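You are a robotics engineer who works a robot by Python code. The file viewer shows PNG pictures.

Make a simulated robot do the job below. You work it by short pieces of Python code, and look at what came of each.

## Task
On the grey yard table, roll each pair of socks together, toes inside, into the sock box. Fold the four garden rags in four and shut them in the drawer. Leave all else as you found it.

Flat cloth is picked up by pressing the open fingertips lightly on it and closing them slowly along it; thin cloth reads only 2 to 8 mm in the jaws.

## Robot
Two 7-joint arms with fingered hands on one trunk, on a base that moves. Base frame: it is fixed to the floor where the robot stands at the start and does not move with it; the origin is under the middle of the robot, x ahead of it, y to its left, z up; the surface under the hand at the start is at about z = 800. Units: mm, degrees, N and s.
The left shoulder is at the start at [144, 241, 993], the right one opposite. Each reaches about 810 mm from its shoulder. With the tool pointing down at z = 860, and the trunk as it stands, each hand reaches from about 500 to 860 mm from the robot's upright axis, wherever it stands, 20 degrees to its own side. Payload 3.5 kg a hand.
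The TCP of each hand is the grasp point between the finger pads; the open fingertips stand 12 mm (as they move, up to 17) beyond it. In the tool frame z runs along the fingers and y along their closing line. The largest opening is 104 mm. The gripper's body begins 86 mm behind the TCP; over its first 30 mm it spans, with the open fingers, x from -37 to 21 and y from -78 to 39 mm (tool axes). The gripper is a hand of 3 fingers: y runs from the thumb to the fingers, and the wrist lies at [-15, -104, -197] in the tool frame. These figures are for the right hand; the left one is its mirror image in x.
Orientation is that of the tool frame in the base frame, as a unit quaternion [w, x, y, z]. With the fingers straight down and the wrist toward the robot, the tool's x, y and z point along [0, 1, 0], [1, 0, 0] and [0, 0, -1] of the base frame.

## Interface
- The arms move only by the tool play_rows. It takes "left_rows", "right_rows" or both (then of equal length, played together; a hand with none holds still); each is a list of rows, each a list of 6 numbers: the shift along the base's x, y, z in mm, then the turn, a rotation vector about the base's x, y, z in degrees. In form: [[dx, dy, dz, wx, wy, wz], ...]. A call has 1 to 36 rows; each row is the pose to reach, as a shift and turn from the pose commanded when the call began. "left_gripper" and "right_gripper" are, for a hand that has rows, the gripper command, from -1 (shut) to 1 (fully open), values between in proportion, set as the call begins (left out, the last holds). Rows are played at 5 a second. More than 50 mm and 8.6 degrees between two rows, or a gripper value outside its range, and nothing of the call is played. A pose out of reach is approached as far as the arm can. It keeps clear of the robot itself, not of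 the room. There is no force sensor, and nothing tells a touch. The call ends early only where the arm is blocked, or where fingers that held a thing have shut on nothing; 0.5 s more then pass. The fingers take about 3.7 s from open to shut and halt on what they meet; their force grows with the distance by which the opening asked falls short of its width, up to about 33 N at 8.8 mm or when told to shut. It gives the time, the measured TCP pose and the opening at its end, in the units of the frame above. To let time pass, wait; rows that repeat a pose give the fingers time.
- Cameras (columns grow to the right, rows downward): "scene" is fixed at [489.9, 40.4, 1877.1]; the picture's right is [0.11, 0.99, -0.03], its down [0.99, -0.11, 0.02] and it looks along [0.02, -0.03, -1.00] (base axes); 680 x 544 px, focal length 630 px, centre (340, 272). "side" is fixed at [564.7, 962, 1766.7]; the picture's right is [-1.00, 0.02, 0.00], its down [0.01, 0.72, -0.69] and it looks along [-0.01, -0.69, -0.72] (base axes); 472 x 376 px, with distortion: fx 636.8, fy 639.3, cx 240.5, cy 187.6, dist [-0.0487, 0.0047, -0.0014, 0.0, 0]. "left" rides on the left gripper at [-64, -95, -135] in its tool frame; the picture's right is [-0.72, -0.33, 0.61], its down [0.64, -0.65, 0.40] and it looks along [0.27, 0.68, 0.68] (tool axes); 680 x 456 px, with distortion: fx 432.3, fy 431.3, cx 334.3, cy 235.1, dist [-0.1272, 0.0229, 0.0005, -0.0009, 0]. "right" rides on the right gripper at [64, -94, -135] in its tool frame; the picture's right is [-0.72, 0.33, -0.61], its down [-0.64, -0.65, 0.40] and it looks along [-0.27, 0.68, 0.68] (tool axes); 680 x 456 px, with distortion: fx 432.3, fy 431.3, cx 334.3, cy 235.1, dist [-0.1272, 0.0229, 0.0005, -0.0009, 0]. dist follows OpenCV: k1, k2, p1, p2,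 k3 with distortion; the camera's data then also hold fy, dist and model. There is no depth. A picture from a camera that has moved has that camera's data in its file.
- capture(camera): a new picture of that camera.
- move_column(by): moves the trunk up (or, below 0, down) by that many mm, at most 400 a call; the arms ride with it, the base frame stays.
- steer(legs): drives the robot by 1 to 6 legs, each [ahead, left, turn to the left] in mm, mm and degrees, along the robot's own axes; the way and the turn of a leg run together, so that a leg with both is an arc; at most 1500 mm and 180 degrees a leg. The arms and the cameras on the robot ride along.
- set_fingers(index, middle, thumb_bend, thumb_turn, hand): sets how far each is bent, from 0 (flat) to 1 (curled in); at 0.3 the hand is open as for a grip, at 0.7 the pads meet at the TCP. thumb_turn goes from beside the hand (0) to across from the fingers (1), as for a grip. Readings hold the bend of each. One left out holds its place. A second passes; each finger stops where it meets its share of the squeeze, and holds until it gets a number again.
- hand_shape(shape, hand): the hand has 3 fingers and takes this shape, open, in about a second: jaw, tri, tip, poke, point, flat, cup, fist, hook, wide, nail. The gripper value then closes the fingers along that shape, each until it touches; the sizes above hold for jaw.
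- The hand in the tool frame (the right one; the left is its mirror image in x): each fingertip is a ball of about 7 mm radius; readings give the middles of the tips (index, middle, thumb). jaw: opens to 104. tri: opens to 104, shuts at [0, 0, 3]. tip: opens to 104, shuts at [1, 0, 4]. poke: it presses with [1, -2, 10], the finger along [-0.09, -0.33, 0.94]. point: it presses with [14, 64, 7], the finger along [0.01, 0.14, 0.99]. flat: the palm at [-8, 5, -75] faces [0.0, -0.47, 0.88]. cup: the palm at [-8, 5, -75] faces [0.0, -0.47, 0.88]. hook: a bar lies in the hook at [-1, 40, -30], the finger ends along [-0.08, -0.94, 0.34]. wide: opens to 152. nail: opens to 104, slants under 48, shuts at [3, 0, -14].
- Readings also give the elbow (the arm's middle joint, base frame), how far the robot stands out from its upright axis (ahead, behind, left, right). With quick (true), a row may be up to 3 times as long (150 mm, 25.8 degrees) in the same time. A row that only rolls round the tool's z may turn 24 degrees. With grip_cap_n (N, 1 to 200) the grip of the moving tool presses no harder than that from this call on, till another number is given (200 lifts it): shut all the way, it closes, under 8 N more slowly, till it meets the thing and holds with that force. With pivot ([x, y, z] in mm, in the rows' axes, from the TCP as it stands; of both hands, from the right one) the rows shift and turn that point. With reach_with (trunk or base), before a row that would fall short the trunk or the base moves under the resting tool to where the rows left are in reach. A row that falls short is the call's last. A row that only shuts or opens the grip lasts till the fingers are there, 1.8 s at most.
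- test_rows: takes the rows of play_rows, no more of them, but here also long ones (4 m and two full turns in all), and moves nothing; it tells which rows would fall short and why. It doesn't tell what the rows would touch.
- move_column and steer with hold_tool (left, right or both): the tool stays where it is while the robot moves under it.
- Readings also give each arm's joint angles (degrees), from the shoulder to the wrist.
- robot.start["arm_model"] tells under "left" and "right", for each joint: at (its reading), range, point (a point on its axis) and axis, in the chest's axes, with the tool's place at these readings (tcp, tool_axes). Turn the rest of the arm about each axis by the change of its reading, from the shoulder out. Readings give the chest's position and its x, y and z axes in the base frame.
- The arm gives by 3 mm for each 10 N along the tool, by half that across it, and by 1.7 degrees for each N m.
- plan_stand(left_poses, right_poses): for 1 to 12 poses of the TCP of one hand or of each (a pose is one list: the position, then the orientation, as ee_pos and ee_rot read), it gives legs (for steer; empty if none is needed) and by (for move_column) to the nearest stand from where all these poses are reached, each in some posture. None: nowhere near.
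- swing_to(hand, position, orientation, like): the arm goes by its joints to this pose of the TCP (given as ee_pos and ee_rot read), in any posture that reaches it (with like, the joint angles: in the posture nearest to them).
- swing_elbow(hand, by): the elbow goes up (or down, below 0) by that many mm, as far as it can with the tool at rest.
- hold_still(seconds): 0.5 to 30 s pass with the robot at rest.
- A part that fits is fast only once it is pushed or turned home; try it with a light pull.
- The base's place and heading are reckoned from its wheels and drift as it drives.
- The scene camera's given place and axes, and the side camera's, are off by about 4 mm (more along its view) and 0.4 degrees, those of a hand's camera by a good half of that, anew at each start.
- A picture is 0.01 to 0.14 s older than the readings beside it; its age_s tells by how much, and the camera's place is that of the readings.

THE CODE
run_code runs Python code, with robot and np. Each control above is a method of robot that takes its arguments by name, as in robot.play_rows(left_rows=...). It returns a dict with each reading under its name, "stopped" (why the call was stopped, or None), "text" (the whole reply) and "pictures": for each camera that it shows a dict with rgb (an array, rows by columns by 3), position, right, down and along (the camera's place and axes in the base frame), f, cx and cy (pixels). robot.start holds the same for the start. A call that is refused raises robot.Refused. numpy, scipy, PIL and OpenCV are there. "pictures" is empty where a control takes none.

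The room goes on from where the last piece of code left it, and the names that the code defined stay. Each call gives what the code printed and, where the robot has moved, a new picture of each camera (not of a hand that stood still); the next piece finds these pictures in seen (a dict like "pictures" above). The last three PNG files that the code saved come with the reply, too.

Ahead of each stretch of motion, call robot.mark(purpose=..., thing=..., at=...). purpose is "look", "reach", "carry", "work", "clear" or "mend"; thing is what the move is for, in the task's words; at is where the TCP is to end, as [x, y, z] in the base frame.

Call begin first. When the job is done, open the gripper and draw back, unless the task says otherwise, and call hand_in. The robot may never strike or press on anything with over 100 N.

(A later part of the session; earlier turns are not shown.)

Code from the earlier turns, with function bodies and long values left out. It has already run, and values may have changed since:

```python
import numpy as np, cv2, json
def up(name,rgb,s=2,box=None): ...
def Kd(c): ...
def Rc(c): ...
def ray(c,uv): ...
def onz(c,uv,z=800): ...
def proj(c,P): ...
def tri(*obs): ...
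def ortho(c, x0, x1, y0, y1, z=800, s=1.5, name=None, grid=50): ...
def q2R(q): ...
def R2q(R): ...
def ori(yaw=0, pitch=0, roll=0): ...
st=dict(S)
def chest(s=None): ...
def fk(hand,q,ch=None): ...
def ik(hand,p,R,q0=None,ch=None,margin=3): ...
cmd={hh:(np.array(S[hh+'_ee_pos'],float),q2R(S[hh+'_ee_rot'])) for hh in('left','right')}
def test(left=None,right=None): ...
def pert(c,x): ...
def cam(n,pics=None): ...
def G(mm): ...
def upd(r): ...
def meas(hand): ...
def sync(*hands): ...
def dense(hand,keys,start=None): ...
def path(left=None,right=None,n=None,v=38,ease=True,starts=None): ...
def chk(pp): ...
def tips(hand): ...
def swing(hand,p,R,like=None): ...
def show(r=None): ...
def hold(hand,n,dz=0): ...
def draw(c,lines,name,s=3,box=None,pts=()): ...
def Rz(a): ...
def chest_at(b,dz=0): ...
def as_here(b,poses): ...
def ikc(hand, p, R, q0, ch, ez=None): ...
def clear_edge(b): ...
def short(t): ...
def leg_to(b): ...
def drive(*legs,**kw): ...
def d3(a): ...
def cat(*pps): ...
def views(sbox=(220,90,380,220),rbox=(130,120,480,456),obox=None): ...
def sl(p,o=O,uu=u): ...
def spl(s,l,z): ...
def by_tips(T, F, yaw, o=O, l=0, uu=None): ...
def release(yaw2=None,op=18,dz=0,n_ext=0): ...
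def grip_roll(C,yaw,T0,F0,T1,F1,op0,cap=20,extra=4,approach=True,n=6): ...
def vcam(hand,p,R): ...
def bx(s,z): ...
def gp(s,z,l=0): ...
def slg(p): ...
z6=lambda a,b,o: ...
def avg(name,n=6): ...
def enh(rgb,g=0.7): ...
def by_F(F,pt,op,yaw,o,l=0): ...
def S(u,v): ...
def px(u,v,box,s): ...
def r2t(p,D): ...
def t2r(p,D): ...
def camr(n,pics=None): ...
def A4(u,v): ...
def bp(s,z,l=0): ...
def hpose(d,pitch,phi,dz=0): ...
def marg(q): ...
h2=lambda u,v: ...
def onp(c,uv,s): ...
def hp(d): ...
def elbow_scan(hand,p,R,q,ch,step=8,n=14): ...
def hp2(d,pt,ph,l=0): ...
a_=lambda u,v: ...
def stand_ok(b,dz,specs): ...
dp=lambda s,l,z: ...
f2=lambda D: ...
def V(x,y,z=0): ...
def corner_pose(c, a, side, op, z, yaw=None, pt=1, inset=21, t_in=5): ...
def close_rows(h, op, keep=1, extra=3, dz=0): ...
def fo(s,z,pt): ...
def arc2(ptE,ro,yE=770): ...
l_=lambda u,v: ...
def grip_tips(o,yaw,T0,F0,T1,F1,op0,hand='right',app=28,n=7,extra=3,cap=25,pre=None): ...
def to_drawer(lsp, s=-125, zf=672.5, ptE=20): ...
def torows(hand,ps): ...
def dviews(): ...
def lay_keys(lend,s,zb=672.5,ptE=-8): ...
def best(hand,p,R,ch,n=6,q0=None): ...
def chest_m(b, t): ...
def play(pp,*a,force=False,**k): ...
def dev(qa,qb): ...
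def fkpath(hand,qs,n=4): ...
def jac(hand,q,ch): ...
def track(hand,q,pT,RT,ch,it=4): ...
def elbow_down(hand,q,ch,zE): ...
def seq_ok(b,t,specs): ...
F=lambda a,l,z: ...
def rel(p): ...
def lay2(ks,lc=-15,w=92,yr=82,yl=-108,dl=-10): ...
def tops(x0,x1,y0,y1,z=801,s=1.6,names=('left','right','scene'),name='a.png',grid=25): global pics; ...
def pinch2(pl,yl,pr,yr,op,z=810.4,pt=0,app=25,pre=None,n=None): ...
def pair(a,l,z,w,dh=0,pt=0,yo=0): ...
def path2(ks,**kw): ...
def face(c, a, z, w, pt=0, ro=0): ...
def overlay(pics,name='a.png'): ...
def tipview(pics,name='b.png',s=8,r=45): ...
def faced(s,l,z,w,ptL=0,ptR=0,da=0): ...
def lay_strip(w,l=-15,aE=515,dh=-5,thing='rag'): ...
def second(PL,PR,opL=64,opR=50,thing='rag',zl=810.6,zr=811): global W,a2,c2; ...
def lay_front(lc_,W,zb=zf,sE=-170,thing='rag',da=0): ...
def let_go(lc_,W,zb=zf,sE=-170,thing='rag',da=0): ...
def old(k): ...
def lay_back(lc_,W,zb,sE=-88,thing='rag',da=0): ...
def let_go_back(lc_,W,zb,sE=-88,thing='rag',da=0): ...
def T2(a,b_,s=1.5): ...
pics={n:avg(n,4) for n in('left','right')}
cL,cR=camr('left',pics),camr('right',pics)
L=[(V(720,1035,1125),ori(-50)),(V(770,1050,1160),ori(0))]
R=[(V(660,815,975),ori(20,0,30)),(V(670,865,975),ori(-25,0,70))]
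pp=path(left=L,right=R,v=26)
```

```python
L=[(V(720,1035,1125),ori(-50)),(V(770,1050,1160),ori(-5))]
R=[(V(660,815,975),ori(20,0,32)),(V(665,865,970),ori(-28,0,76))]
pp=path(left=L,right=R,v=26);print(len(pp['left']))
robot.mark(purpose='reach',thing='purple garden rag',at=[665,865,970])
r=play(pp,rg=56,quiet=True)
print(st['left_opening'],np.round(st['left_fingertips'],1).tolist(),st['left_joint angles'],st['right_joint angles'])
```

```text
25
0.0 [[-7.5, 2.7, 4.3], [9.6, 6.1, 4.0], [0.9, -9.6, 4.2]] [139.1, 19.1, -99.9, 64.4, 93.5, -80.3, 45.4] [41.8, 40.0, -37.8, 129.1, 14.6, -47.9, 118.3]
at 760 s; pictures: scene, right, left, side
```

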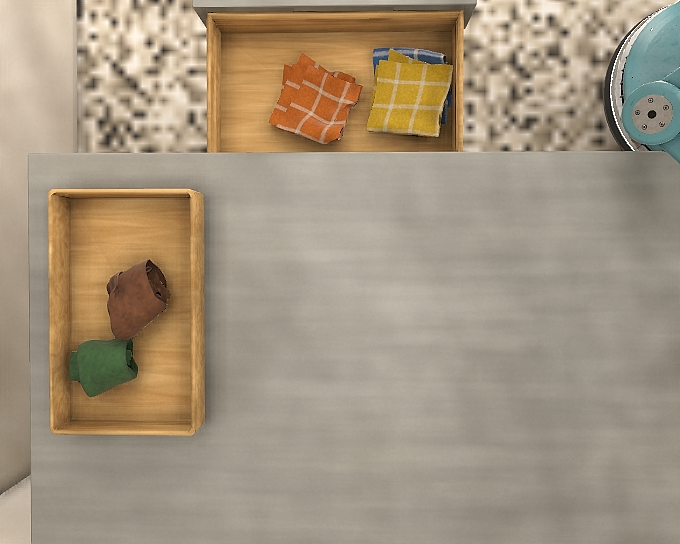

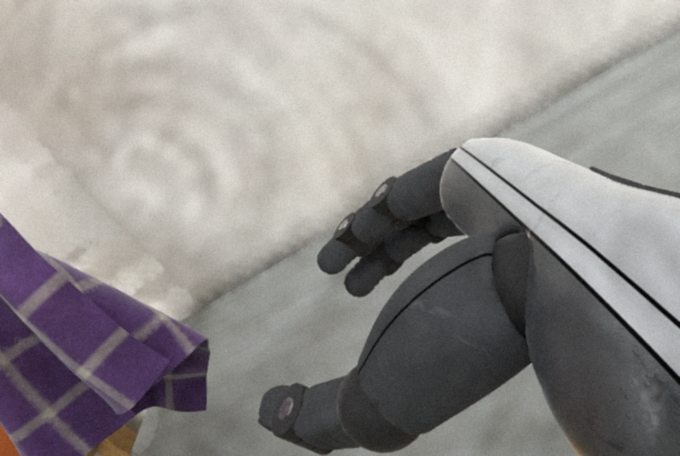

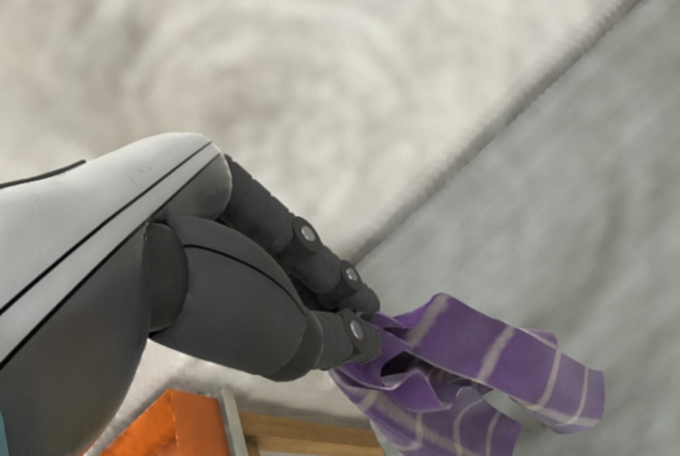

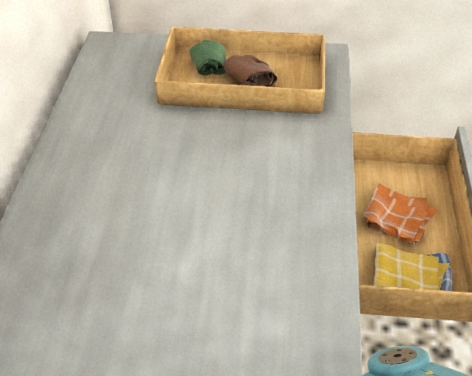

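```python
pics={n:avg(n,4) for n in('left','right')}
cL,cR=camr('left',pics),camr('right',pics)
up('a.png',enh(pics['left']['rgb']),3,(320,250,680,456));up('b.png',enh(pics['right']['rgb']),3,(0,200,300,456))
for a in[(604,371),(602,420)]:
    for b_ in[(171,362),(131,410),(119,415),(208,338),(207,410)]:
        print(a,b_,tri((cL,a),(cR,b_)))
```

```text
(604, 371) (171, 362) (array([738.3, 990.3, 948.1]), [2.3, 2.3])
(604, 371) (131, 410) (array([ 721.8, 1001. ,  954. ]), [20.6, 20.6])
(604, 371) (119, 415) (array([ 718.2, 1002.3,  959.4]), [23.3, 23.3])
(604, 371) (208, 338) (array([749.2, 980.5, 937. ]), [10.5, 10.5])
(604, 371) (207, 410) (array([741.1, 994.7, 903.3]), [10.3, 10.3])
(602, 420) (171, 362) (array([ 726.5, 1002.1,  947.2]), [14.3, 14.3])
(602, 420) (131, 410) (array([ 713.1, 1015.2,  948.1]), [4.4, 4.4])
(602, 420) (119, 415) (array([ 710. , 1016.7,  952.9]), [7.4, 7.4])
(602, 420) (208, 338) (array([734.4, 990.9, 940.1]), [27.6, 27.6])
(602, 420) (207, 410) (array([ 729.2, 1009. ,  899.8]), [8.5, 8.5])
at 760 s; pictures: a.png, b.png
```

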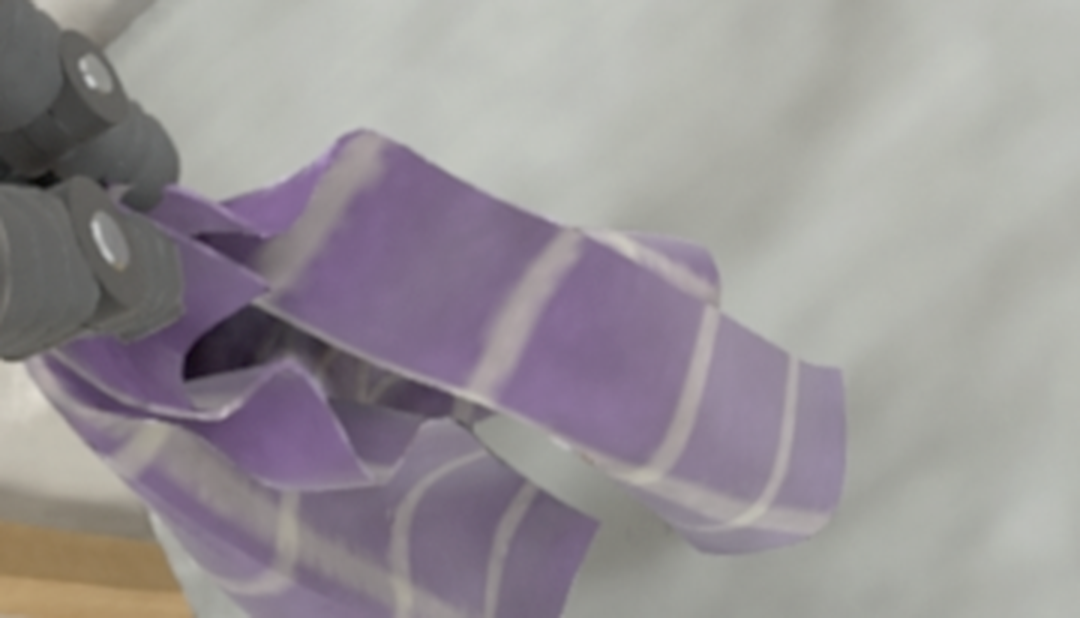

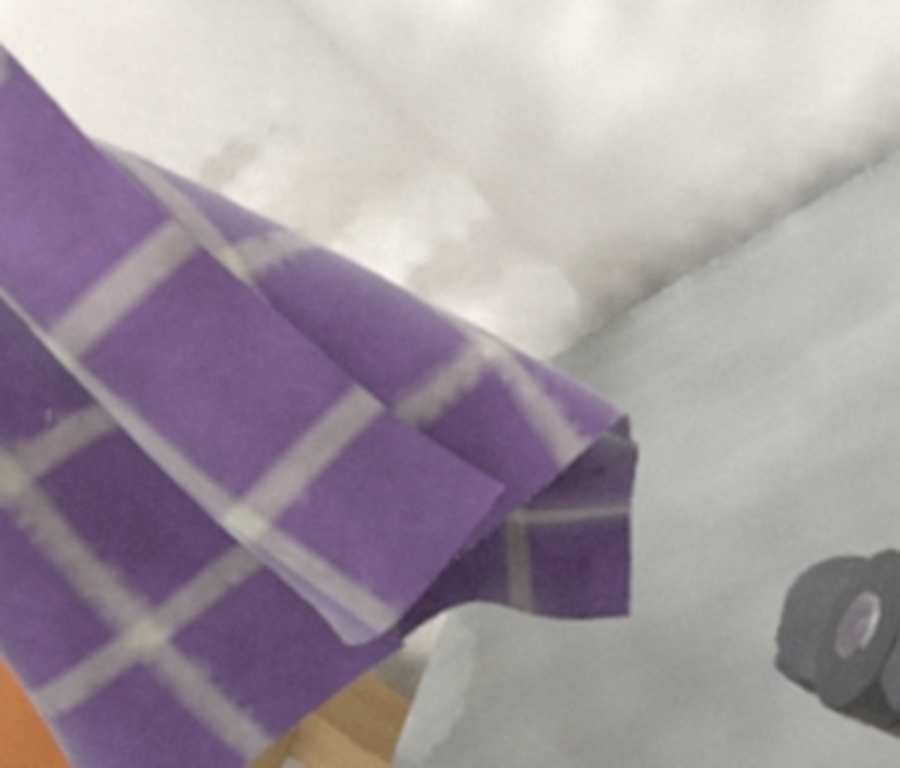

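```python
def TT(a,b_,oa=(320,250),ob=(0,200),s=3): return tri((cL,((a[0]+.5)/s-.5+oa[0],(a[1]+.5)/s-.5+oa[1])),(cR,((b_[0]+.5)/s-.5+ob[0],(b_[1]+.5)/s-.5+ob[1])))
for nm,a,b_ in[('P2',(840,370),(504,487)),('s5',(793,355),(372,397)),('x51',(772,505),(247,522)),('t1',(828,520),(395,620)),('s4',(710,307),(185,230)),('x41',(650,478),(55,350)),('bulge',(712,255),(625,417)),('bulge t',(715,300),(575,452)),('P3',(600,522),(400,645))]:
    print(nm,TT(a,b_))
print(cL['position'],cR['position'],tips('right'))
```

```text
P2 (array([739.2, 993.3, 948.7]), [2.1, 2.1])
s5 (array([740.5, 998.8, 982.9]), [2.3, 2.3])
x51 (array([ 718.8, 1023.7,  983.8]), [3.5, 3.5])
t1 (array([ 715.8, 1018.6,  947.4]), [2.3, 2.3])
s4 (array([ 745.3, 1003.3, 1033.1]), [2.0, 2.0])
x41 (array([ 728.3, 1032.6, 1032.6]), [2.2, 2.2])
bulge (array([789.4, 995.9, 919.9]), [1.1, 1.1])
bulge t (array([ 777.3, 1004.1,  925.7]), [2.0, 2.0])
P3 (array([ 753.7, 1067.3,  916.3]), [2.8, 2.8])
[ 669.7  994.6 1295.2] [ 526.1  805.9 1066.5] [[698.41973948 851.88087931 975.49828778]
 [697.08840619 847.92168417 959.31396433]
 [634.98393453 883.61025261 969.52036837]]
at 760 s; pictures: none, as the robot has not moved
```

```python
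L=[(V(770,1030,1160),ori(-28)),(V(770,1012,1160),ori(-50))]
R=[(V(686,900,969),ori(-15,0,78)),(V(706,938,968),ori(-3,0,80))]
pp=path(left=L,right=R,n=14);print(len(pp['left']))
pp=cat(pp,{k:[v[-1]]*3 for k,v in pp.items()})
robot.mark(purpose='reach',thing='purple garden rag',at=[706,938,968])
r=play(pp,rg=28,quiet=True)
print(st['left_opening'],np.round(st['left_fingertips'],1).tolist(),st['left_joint angles'],st['right_joint angles'])
pics={n:avg(n,3) for n in('left','right')}
cL,cR=camr('left',pics),camr('right',pics)
up('a.png',enh(pics['left']['rgb']),3,(340,220,680,456));up('b.png',enh(pics['right']['rgb']),3,(60,160,400,456))
```

```text
14
0.0 [[-7.5, 2.7, 4.3], [9.6, 6.1, 4.0], [0.1, -9.7, 4.3]] [129.9, 15.1, -85.7, 47.1, 107.6, -78.8, -7.8] [73.2, 40.1, -70.1, 101.4, 60.9, -12.2, 91.0]
at 765 s; pictures: scene, right, left, side, a.png, b.png
```

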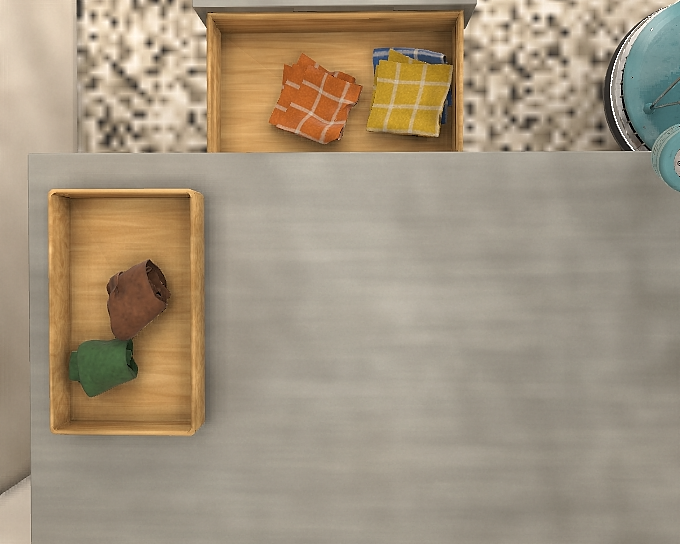

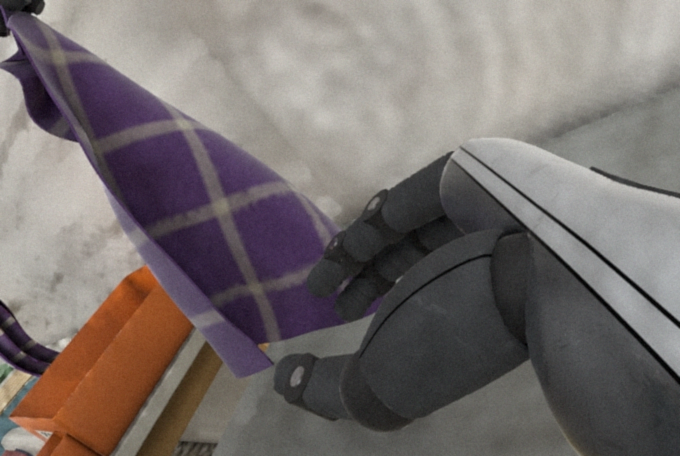

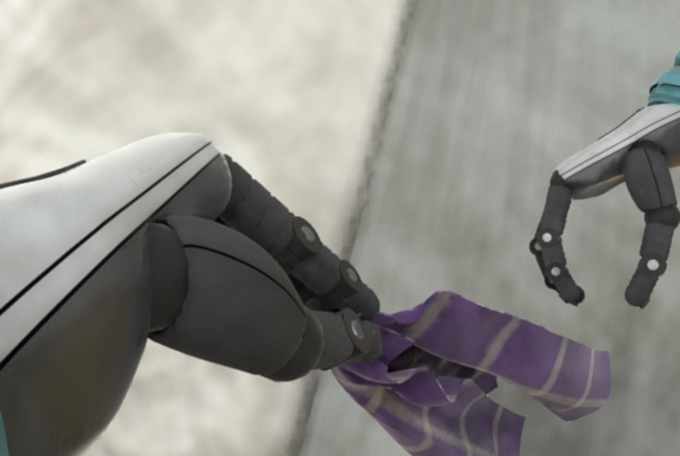

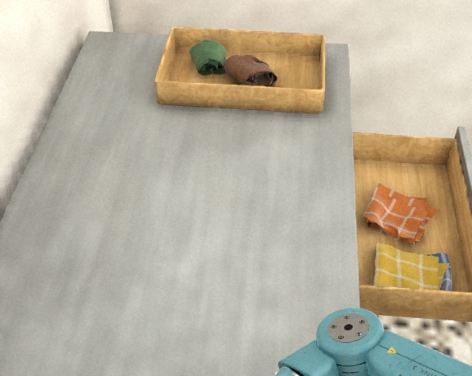

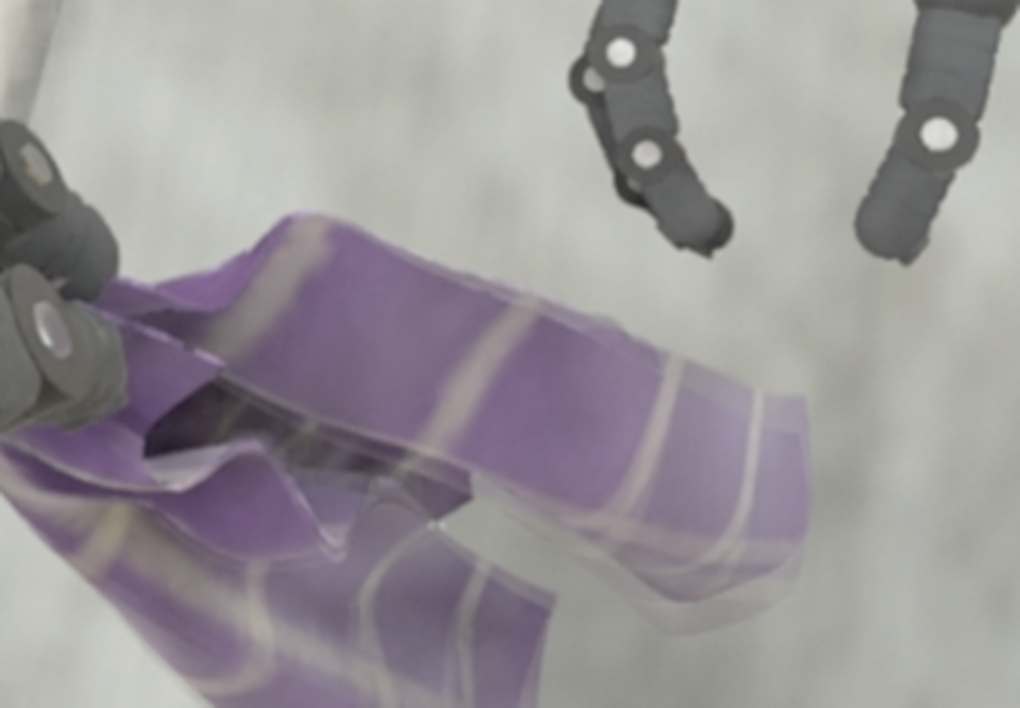

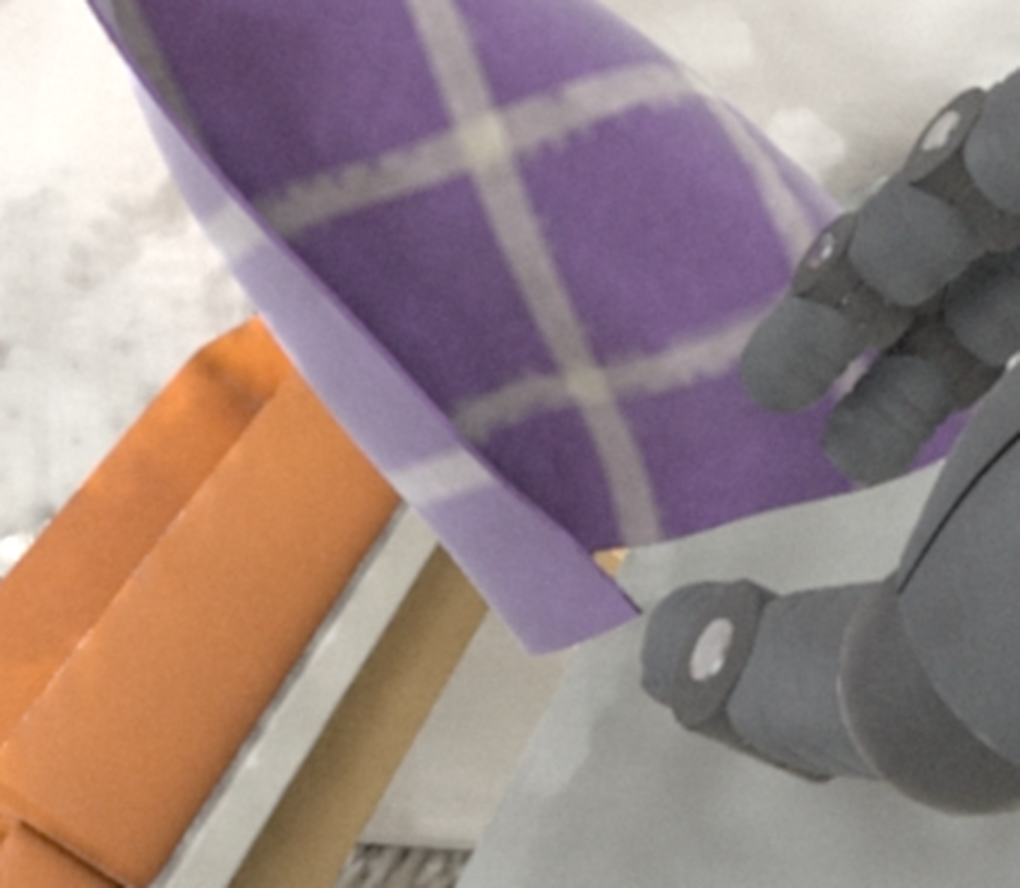

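```python
pics={n:avg(n,3) for n in('left','right')}
cL,cR=camr('left',pics),camr('right',pics)
up('a.png',enh(pics['left']['rgb']),3,(340,220,680,456));up('b.png',enh(pics['right']['rgb']),3,(60,160,400,456))
o=dict(oa=(340,220),ob=(60,160))
for nm,a,b_ in[('P2',(805,397),(640,612)),('s5',(757,392),(485,470)),('t1',(806,545),(535,652)),('s4',(675,355),(255,222))]:
    print(nm,TT(a,b_,**o))
print(tips('right').round(1),[proj(cL,t).round(0)*3-np.array([340,220])*3 for t in tips('right')])
```

```text
P2 (array([702. , 977.6, 953.6]), [1.9, 1.9])
s5 (array([707. , 983.7, 986. ]), [2.4, 2.4])
t1 (array([ 701.7, 1010.4,  948.7]), [1.5, 1.5])
s4 (array([ 713.8,  987.5, 1035.8]), [2.4, 2.4])
[[726.3 941.6 973.2]
 [727.  938.1 956.7]
 [684.1 941.4 967.4]] [array([693., 225.]), array([705., 234.]), array([891., 234.])]
at 765 s; pictures: a.png, b.png
```

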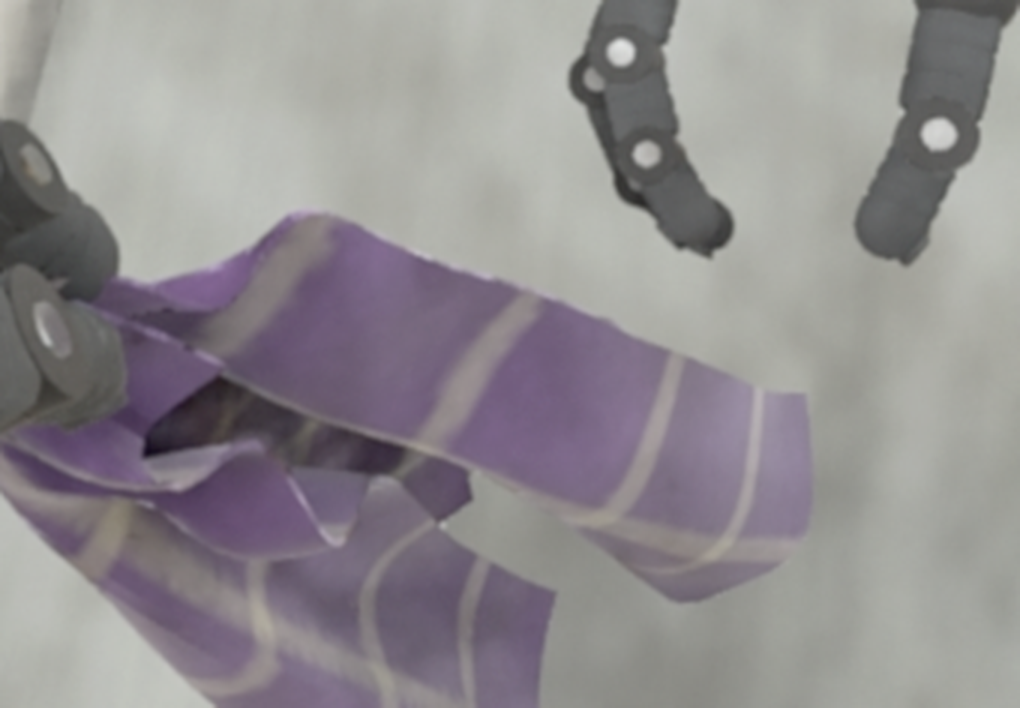

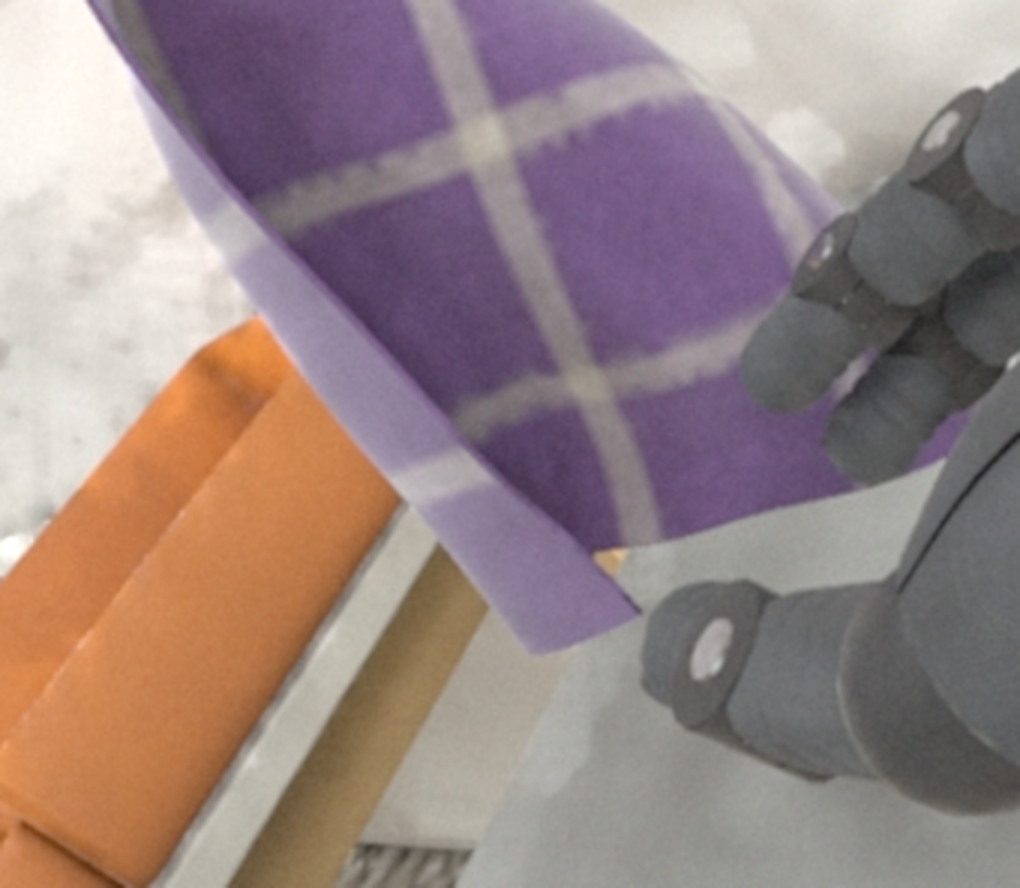

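```python
pp=path(right=[(V(700,970,972),ori(-2,0,80)),(V(700,994,973),ori(-2,0,80))],n=5)
robot.mark(purpose='reach',thing='purple garden rag',at=[700,994,973])
r=play(pp,quiet=True)
im=robot.capture(camera='left')['pictures']['left'];up('a.png',enh(im['rgb']),3,(340,220,680,456))
r=play({'right':hold('right',7)},rg=0,grip_cap_n=25,quiet=True)
print(st['right_opening'],np.round(st['right_fingertips'],1).tolist())
```

```text
0.0 [[7.4, 2.6, 4.1], [-7.5, 1.0, 4.2], [2.7, -5.9, 3.9]]
at 770 s; pictures: scene, right, side, a.png
```

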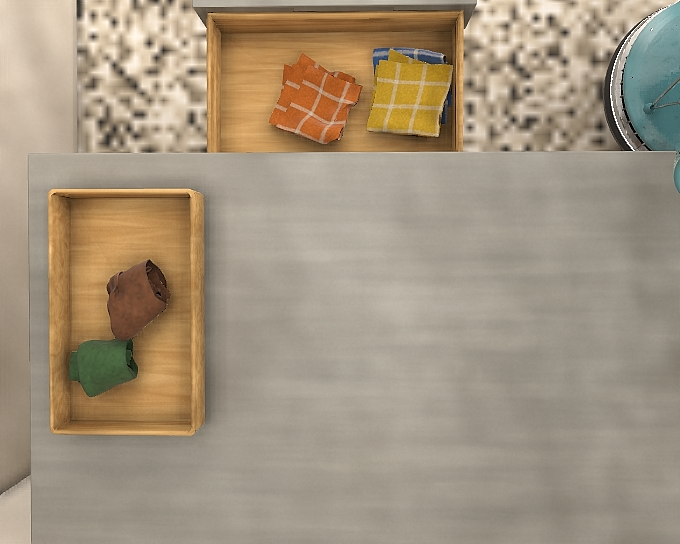

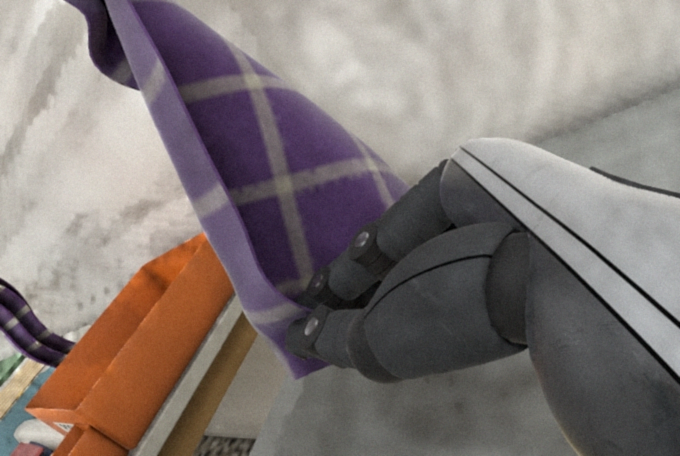

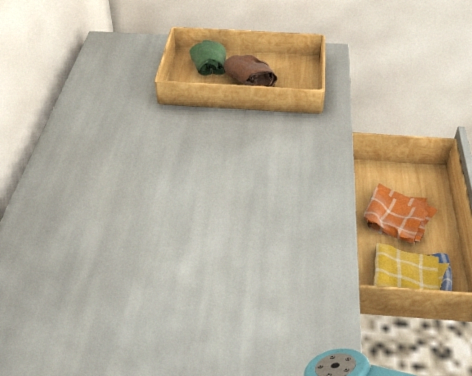

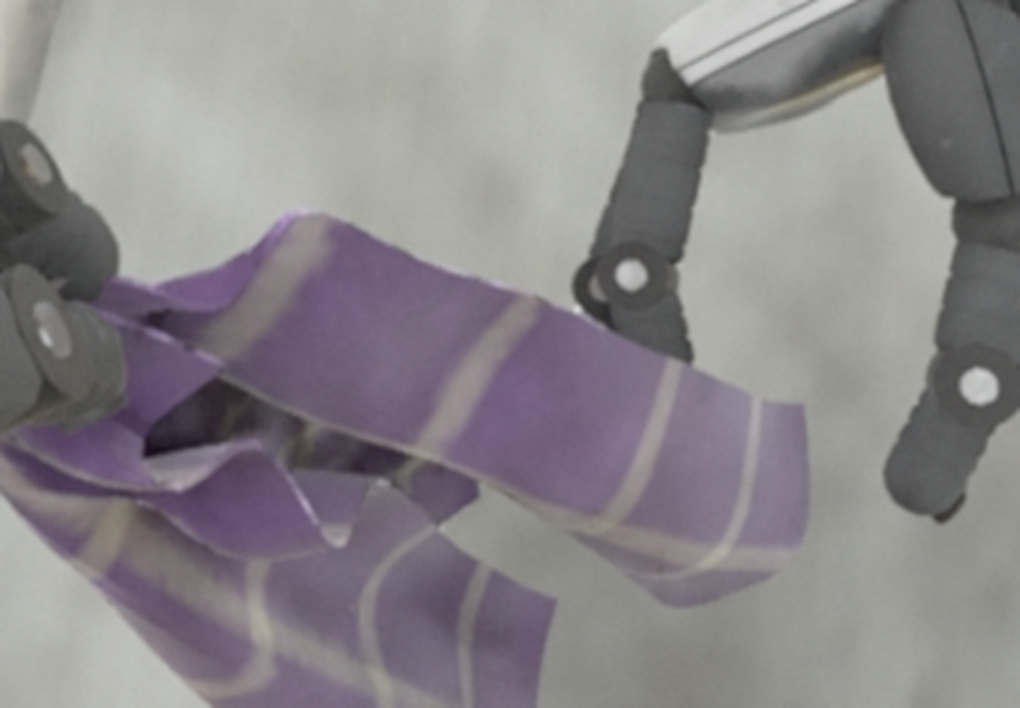

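```python
b=st['robot x, y, heading'];h=b[2]
def lay3(a,z,ro,w=99,lc=-20,yl=-92,yr=10,rr=18):
    return ((F(a,lc+w,z),ori(h+yl,0,ro)),(F(a,lc-w,z),ori(h+yr,ro*0.6,rr)))
k0=lay3(715,1100,30)
mid=((V(795,1015,1135),ori(-74,0,15)),(V(755,885,1020),ori(2,8,50)))
pp=path2([mid,k0],v=24);print(len(pp['left']),chk(pp))
ks=[lay3(*x) for x in[(690,1055,26),(640,995,18),(570,925,8),(505,870,0),(445,828,-4)]]
p2=path2([mid,k0]+ks,v=24);print(len(p2['left']),chk(p2))
print(np.round([np.linalg.norm(l[0]-r_[0]) for l,r_ in zip(pp['left'],pp['right'])]))
```

```text
16 True
32 True
[197. 190. 185. 182. 179. 178. 178. 179. 180. 182. 184. 186. 190. 193.
 196. 198.]
at 770 s; pictures: scene, side
```

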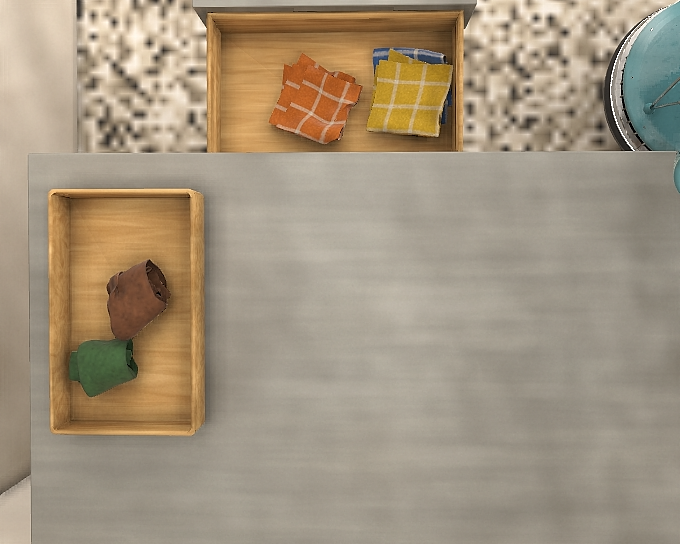

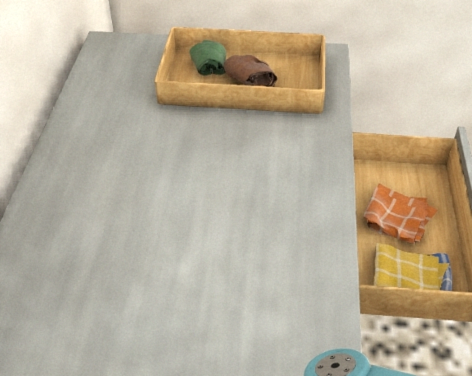

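```python
robot.mark(purpose='work',thing='purple garden rag',at=[float(x) for x in k0[1][0]])
r=play(pp,quiet=True)
for k in('left','right'): print(k,st[k+'_opening'],np.round(st[k+'_fingertips'],1).tolist(),(meas(k)[0]-cmd[k][0]).round(1),st[k+'_joint angles'])
```

```text
left 0.0 [[-7.5, 2.7, 4.3], [9.6, 6.1, 4.0], [0.1, -9.7, 4.3]] [ 0.5 -0.8 -0.3] [117.7, 13.4, -77.0, 40.7, 109.7, -70.8, -73.7]
right 0.0 [[6.9, 4.1, 5.2], [-7.3, 0.9, 4.5], [4.4, -5.3, 3.1]] [-0.2 -0.6 -0.2] [112.5, 32.5, -76.3, 77.6, 69.5, -58.4, 49.6]
at 774 s; pictures: scene, right, left, side
```

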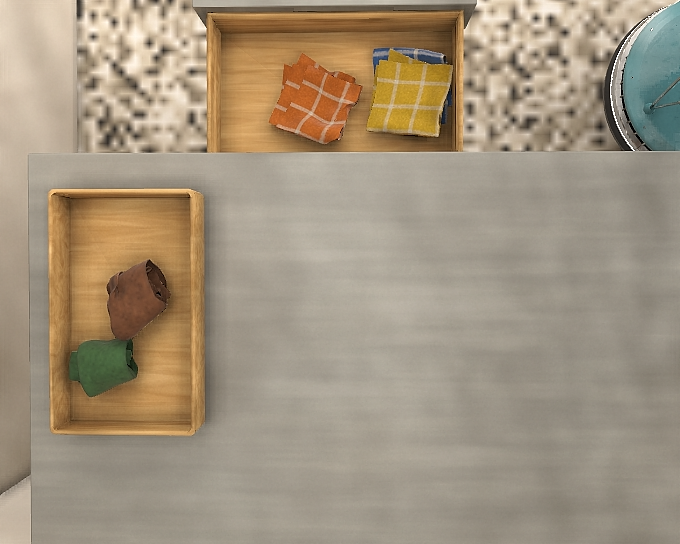

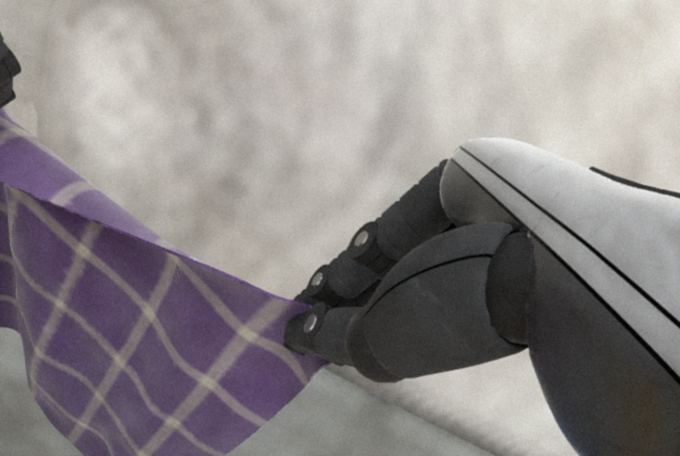

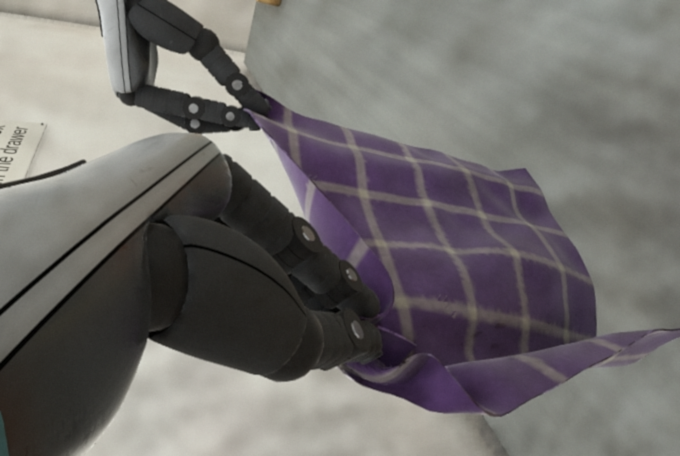

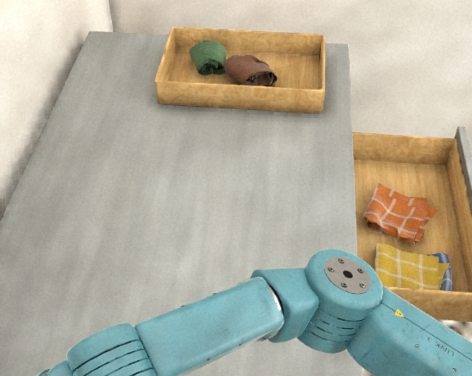

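```python
pics={n:avg(n,3) for n in('left','right')}
cL,cR=camr('left',pics),camr('right',pics)
up('a.png',enh(pics['left']['rgb']),2.4,(230,80,680,456));up('b.png',enh(pics['right']['rgb']),2.6,(0,90,380,456))
for uv in[(526,168),(545,200),(565,235),(592,283),(596,335),(620,335),(670,330),(679,338),(600,366)]:
    print(uv,[np.round(rel(onz(cL,uv,z))[:2]).tolist() for z in(830,850,900)])
print(rel(np.array(cL['position'])),rel(np.array(cR['position'])))
```

```text
(526, 168) [[713.0, -93.0], [707.0, -77.0], [690.0, -39.0]]
(545, 200) [[725.0, -54.0], [718.0, -41.0], [700.0, -9.0]]
(565, 235) [[737.0, -17.0], [729.0, -6.0], [710.0, 22.0]]
(592, 283) [[752.0, 30.0], [743.0, 39.0], [721.0, 59.0]]
(596, 335) [[783.0, 62.0], [772.0, 69.0], [746.0, 85.0]]
(620, 335) [[767.0, 76.0], [757.0, 82.0], [733.0, 96.0]]
(670, 330) [[734.0, 99.0], [727.0, 104.0], [707.0, 115.0]]
(679, 338) [[734.0, 108.0], [726.0, 112.0], [707.0, 121.0]]
(600, 366) [[799.0, 82.0], [788.0, 87.0], [759.0, 101.0]]
[ 596.  177. 1185.] [ 579. -112. 1215.]
at 777 s; pictures: a.png, b.png
```

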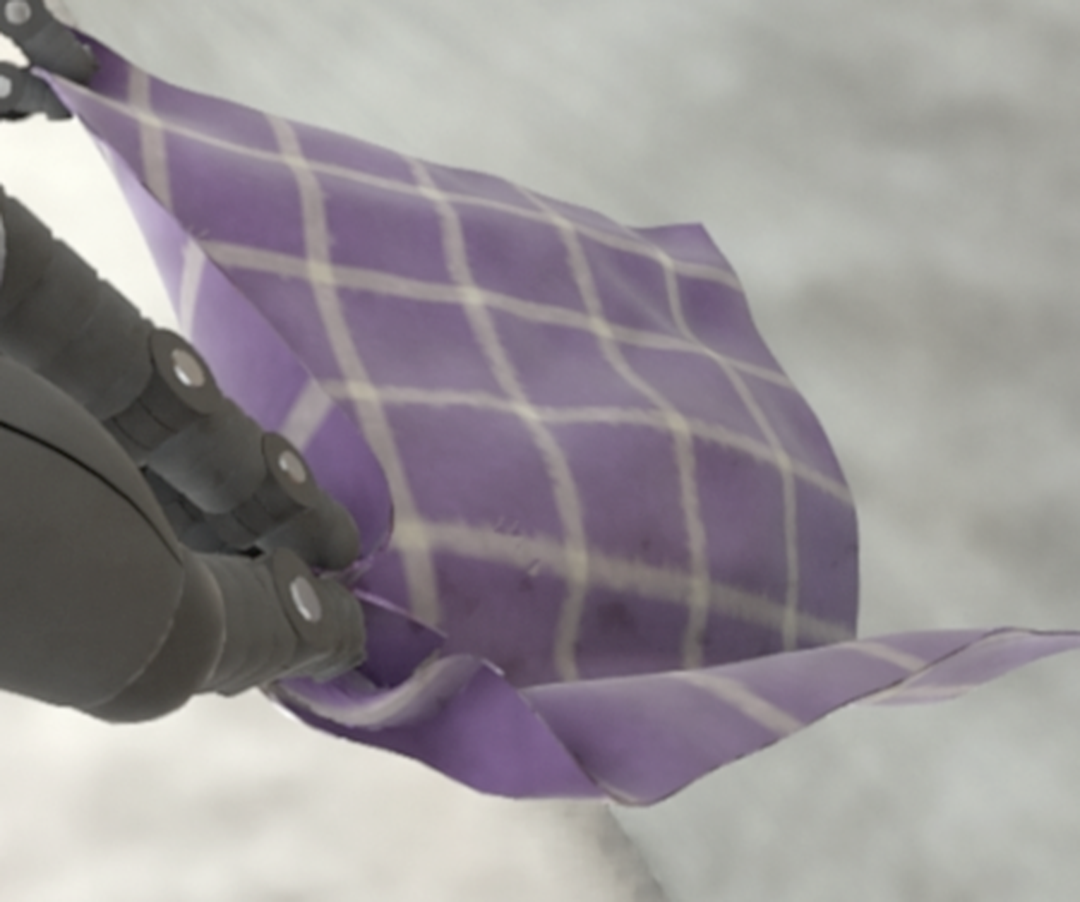

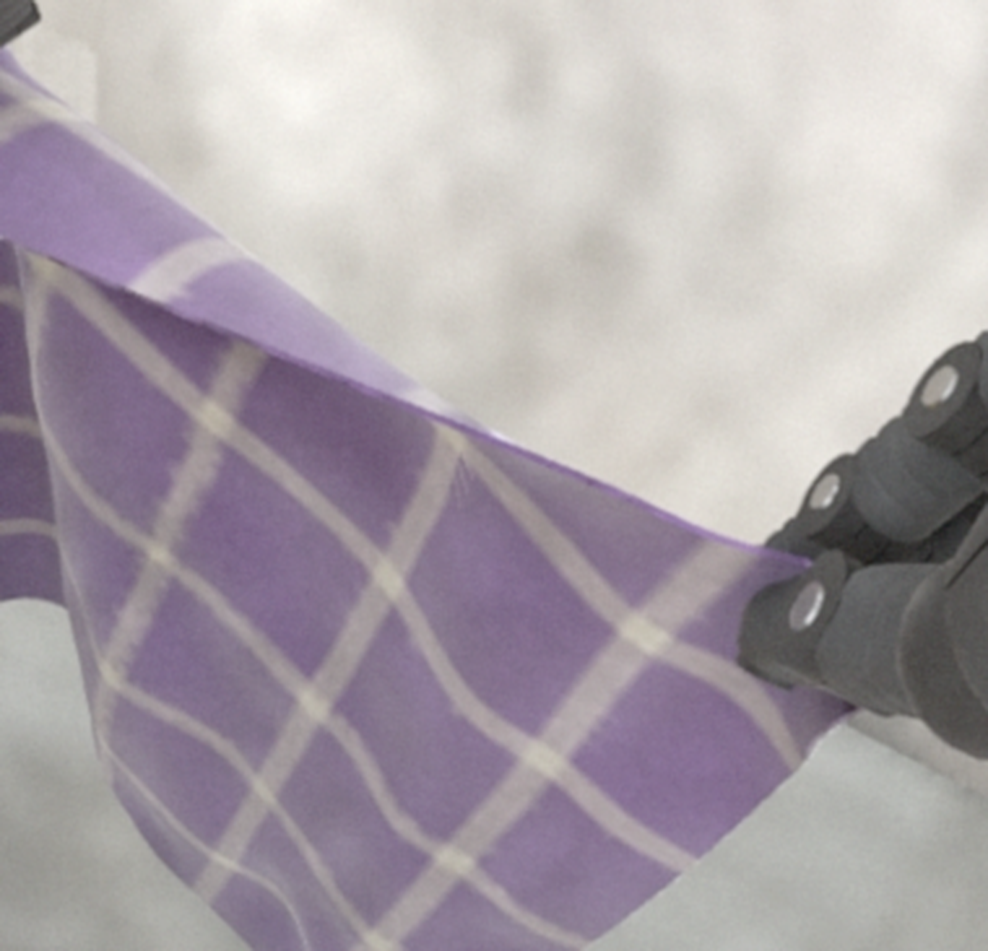

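```python
ks=[lay3(a,z,ro,w=103,lc=lc) for a,z,ro,lc in[(695,1060,24,-27),(645,1000,15,-44),(572,930,6,-60),(505,872,0,-68),(445,830,-4,-70)]]
pp=path2(ks,v=22);print(len(pp['left']))
robot.mark(purpose='work',thing='purple garden rag',at=[float(x) for x in ks[-1][1][0]])
r=play(pp,quiet=True)
for k in('left','right'): print(k,st[k+'_opening'],np.round(st[k+'_fingertips'],1).tolist(),(meas(k)[0]-cmd[k][0]).round(1),st[k+'_joint angles'])
tops(480,900,660,1080,z=803,s=1.4,names=('left','right'))
```

```text
20
left 0.0 [[-7.5, 2.7, 4.3], [9.6, 6.1, 4.0], [0.1, -9.7, 4.3]] [-0.5 -1.1  0.8] [95.8, 34.9, -94.1, 106.0, 101.8, -51.0, -27.0]
right 0.0 [[6.9, 4.1, 5.2], [-7.3, 0.9, 4.5], [4.4, -5.3, 3.1]] [-1.4  0.5  0. ] [84.3, 68.6, -88.1, 136.1, 48.0, -53.6, 73.7]
at 781 s; pictures: scene, right, left, side, a.png
```

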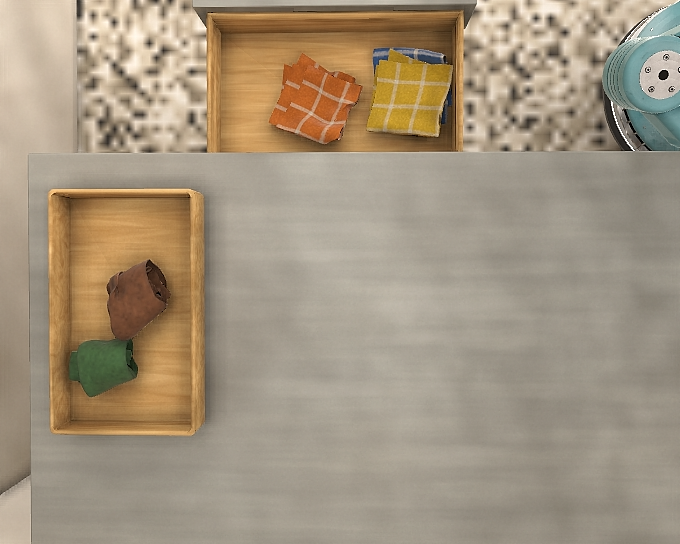

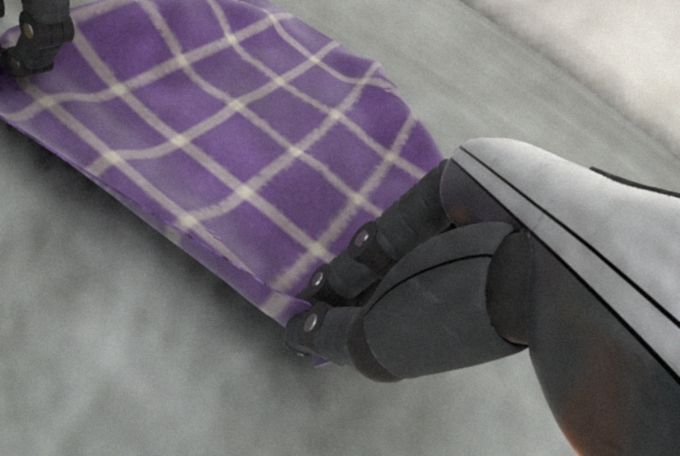

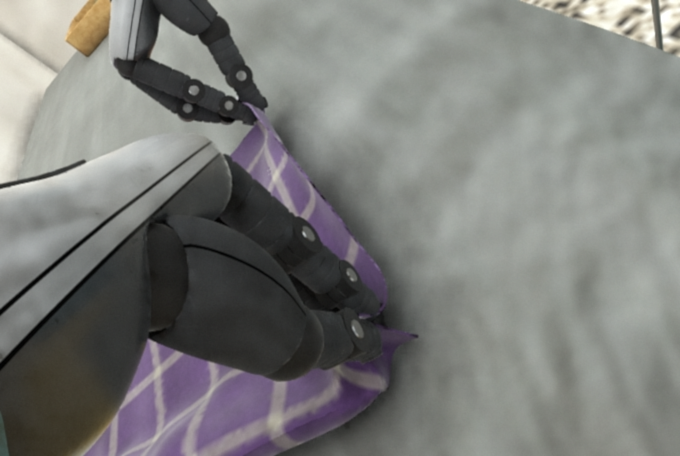

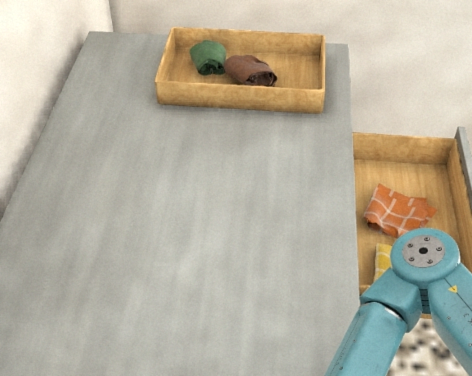

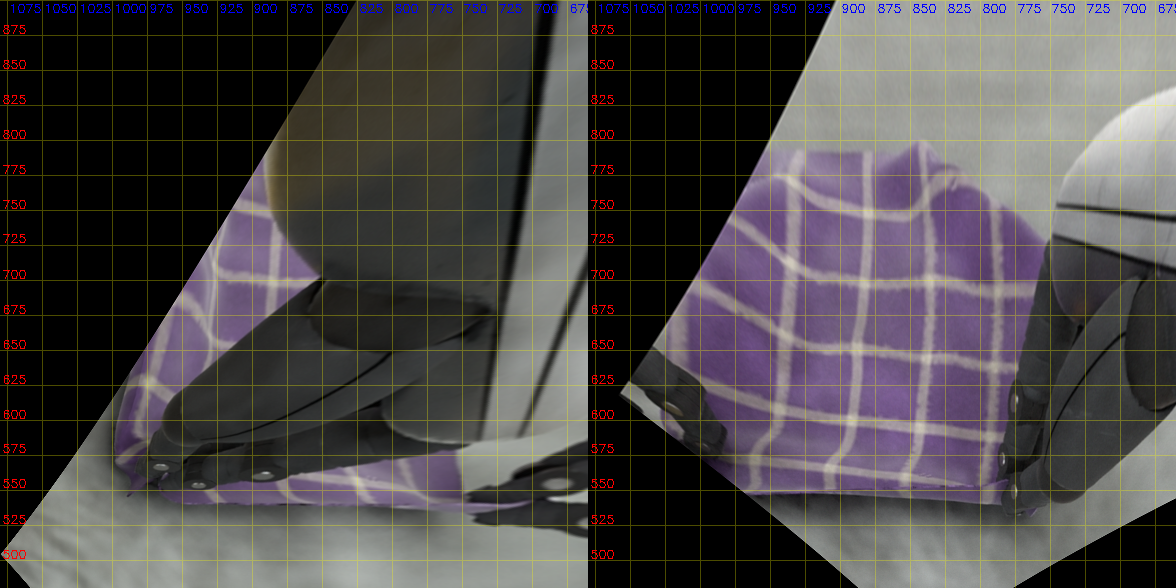

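```python
pL,RL=cmd['left'];pR,RR=cmd['right']
Ld=(F(440,36,812),ori(h-92,0,0));Rd=(F(437,-173,816),ori(h+10,10,18))
pp=path(left=[Ld],right=[Rd],n=4);print(chk(pp))
```

```text
True
at 781 s; pictures: scene, side
```

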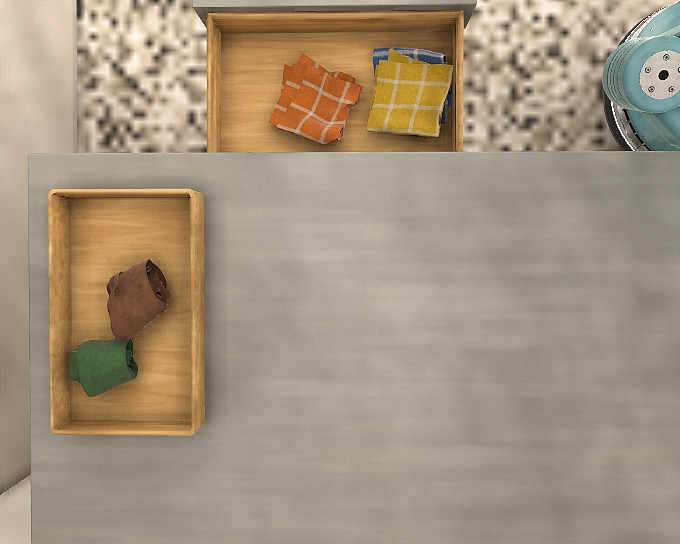

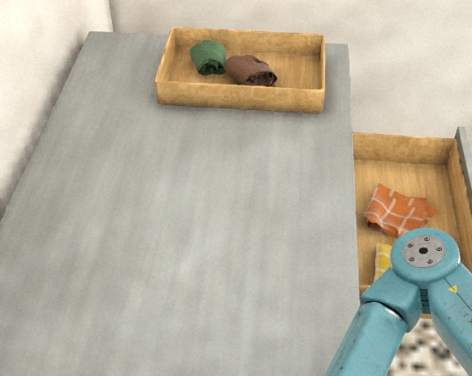

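```python
Ld=(F(440,35,812.3),ori(h-92,0,0));Rd=(F(438,-173,817),ori(h+10,10,18))
r=play(path(left=[Ld],right=[Rd],n=3),quiet=True)
print((meas('left')[0]-cmd['left'][0]).round(1),tips('left')[:,2],tips('right')[:,2])
N=8
p1={'left':[(F(440,35+21*min(1,k/7),812.3),Ld[1]) for k in range(1,N+1)],'right':[(F(438-12*min(1,k/6),-173,817+max(0,k-5)*2),Rd[1]) for k in range(1,N+1)]}
p2=path(left=[(F(442,58,860),ori(h-85)),(F(490,62,905),ori(h-45)),(F(520,62,915),ori(h-10))],right=[(F(430,-175,865),ori(h+10,6,14)),(F(480,-165,905),ori(h+10,2,7)),(F(515,-160,915),ori(h+10))],starts={k:v[-1] for k,v in p1.items()})
robot.mark(purpose='reach',thing='purple garden rag',at=[float(x) for x in F(518,-50,915)])
r=play(cat(p1,p2),lg=40,rg=40,quiet=True)
tops(490,850,690,1070,z=802,s=1.55,names=('left','right'))
```

```text
[-0.5 -2.5  2.6] [810.62418674 810.90851661 810.55989538] [815.23702491 810.97742859 814.88272702]
right hand would fall short: row 6, 7, 8, 9, 10, 11, 12 (row 6: joint 4 at its end (1 is at the shoulder); short by 5.0 mm and 0.0 degrees; another posture of the arm reaches the last pose; with reach_with the robot looks for a place from which the rows are in reach)
left fingertips at the last pose, as now bent (base frame): [[638.0, 994.0, 911.0], [646.0, 1009.0, 911.0], [627.0, 1004.0, 911.0]]
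right fingertips at the last pose, as now bent (base frame): [[614.0, 788.0, 910.0], [611.0, 772.0, 911.0], [605.0, 784.0, 912.0]]
Traceback (most recent call last):
  File "code264", line 8, in <module>
    r=play(cat(p1,p2),lg=40,rg=40,quiet=True)
  File "code176", line 4, in play
    if not force and not chk(pp): raise RuntimeError('not played')
                                  ^^^^^^^^^^^^^^^^^^^^^^^^^^^^^^^^
RuntimeError: not played
at 782 s; pictures: scene, right, left, side
```

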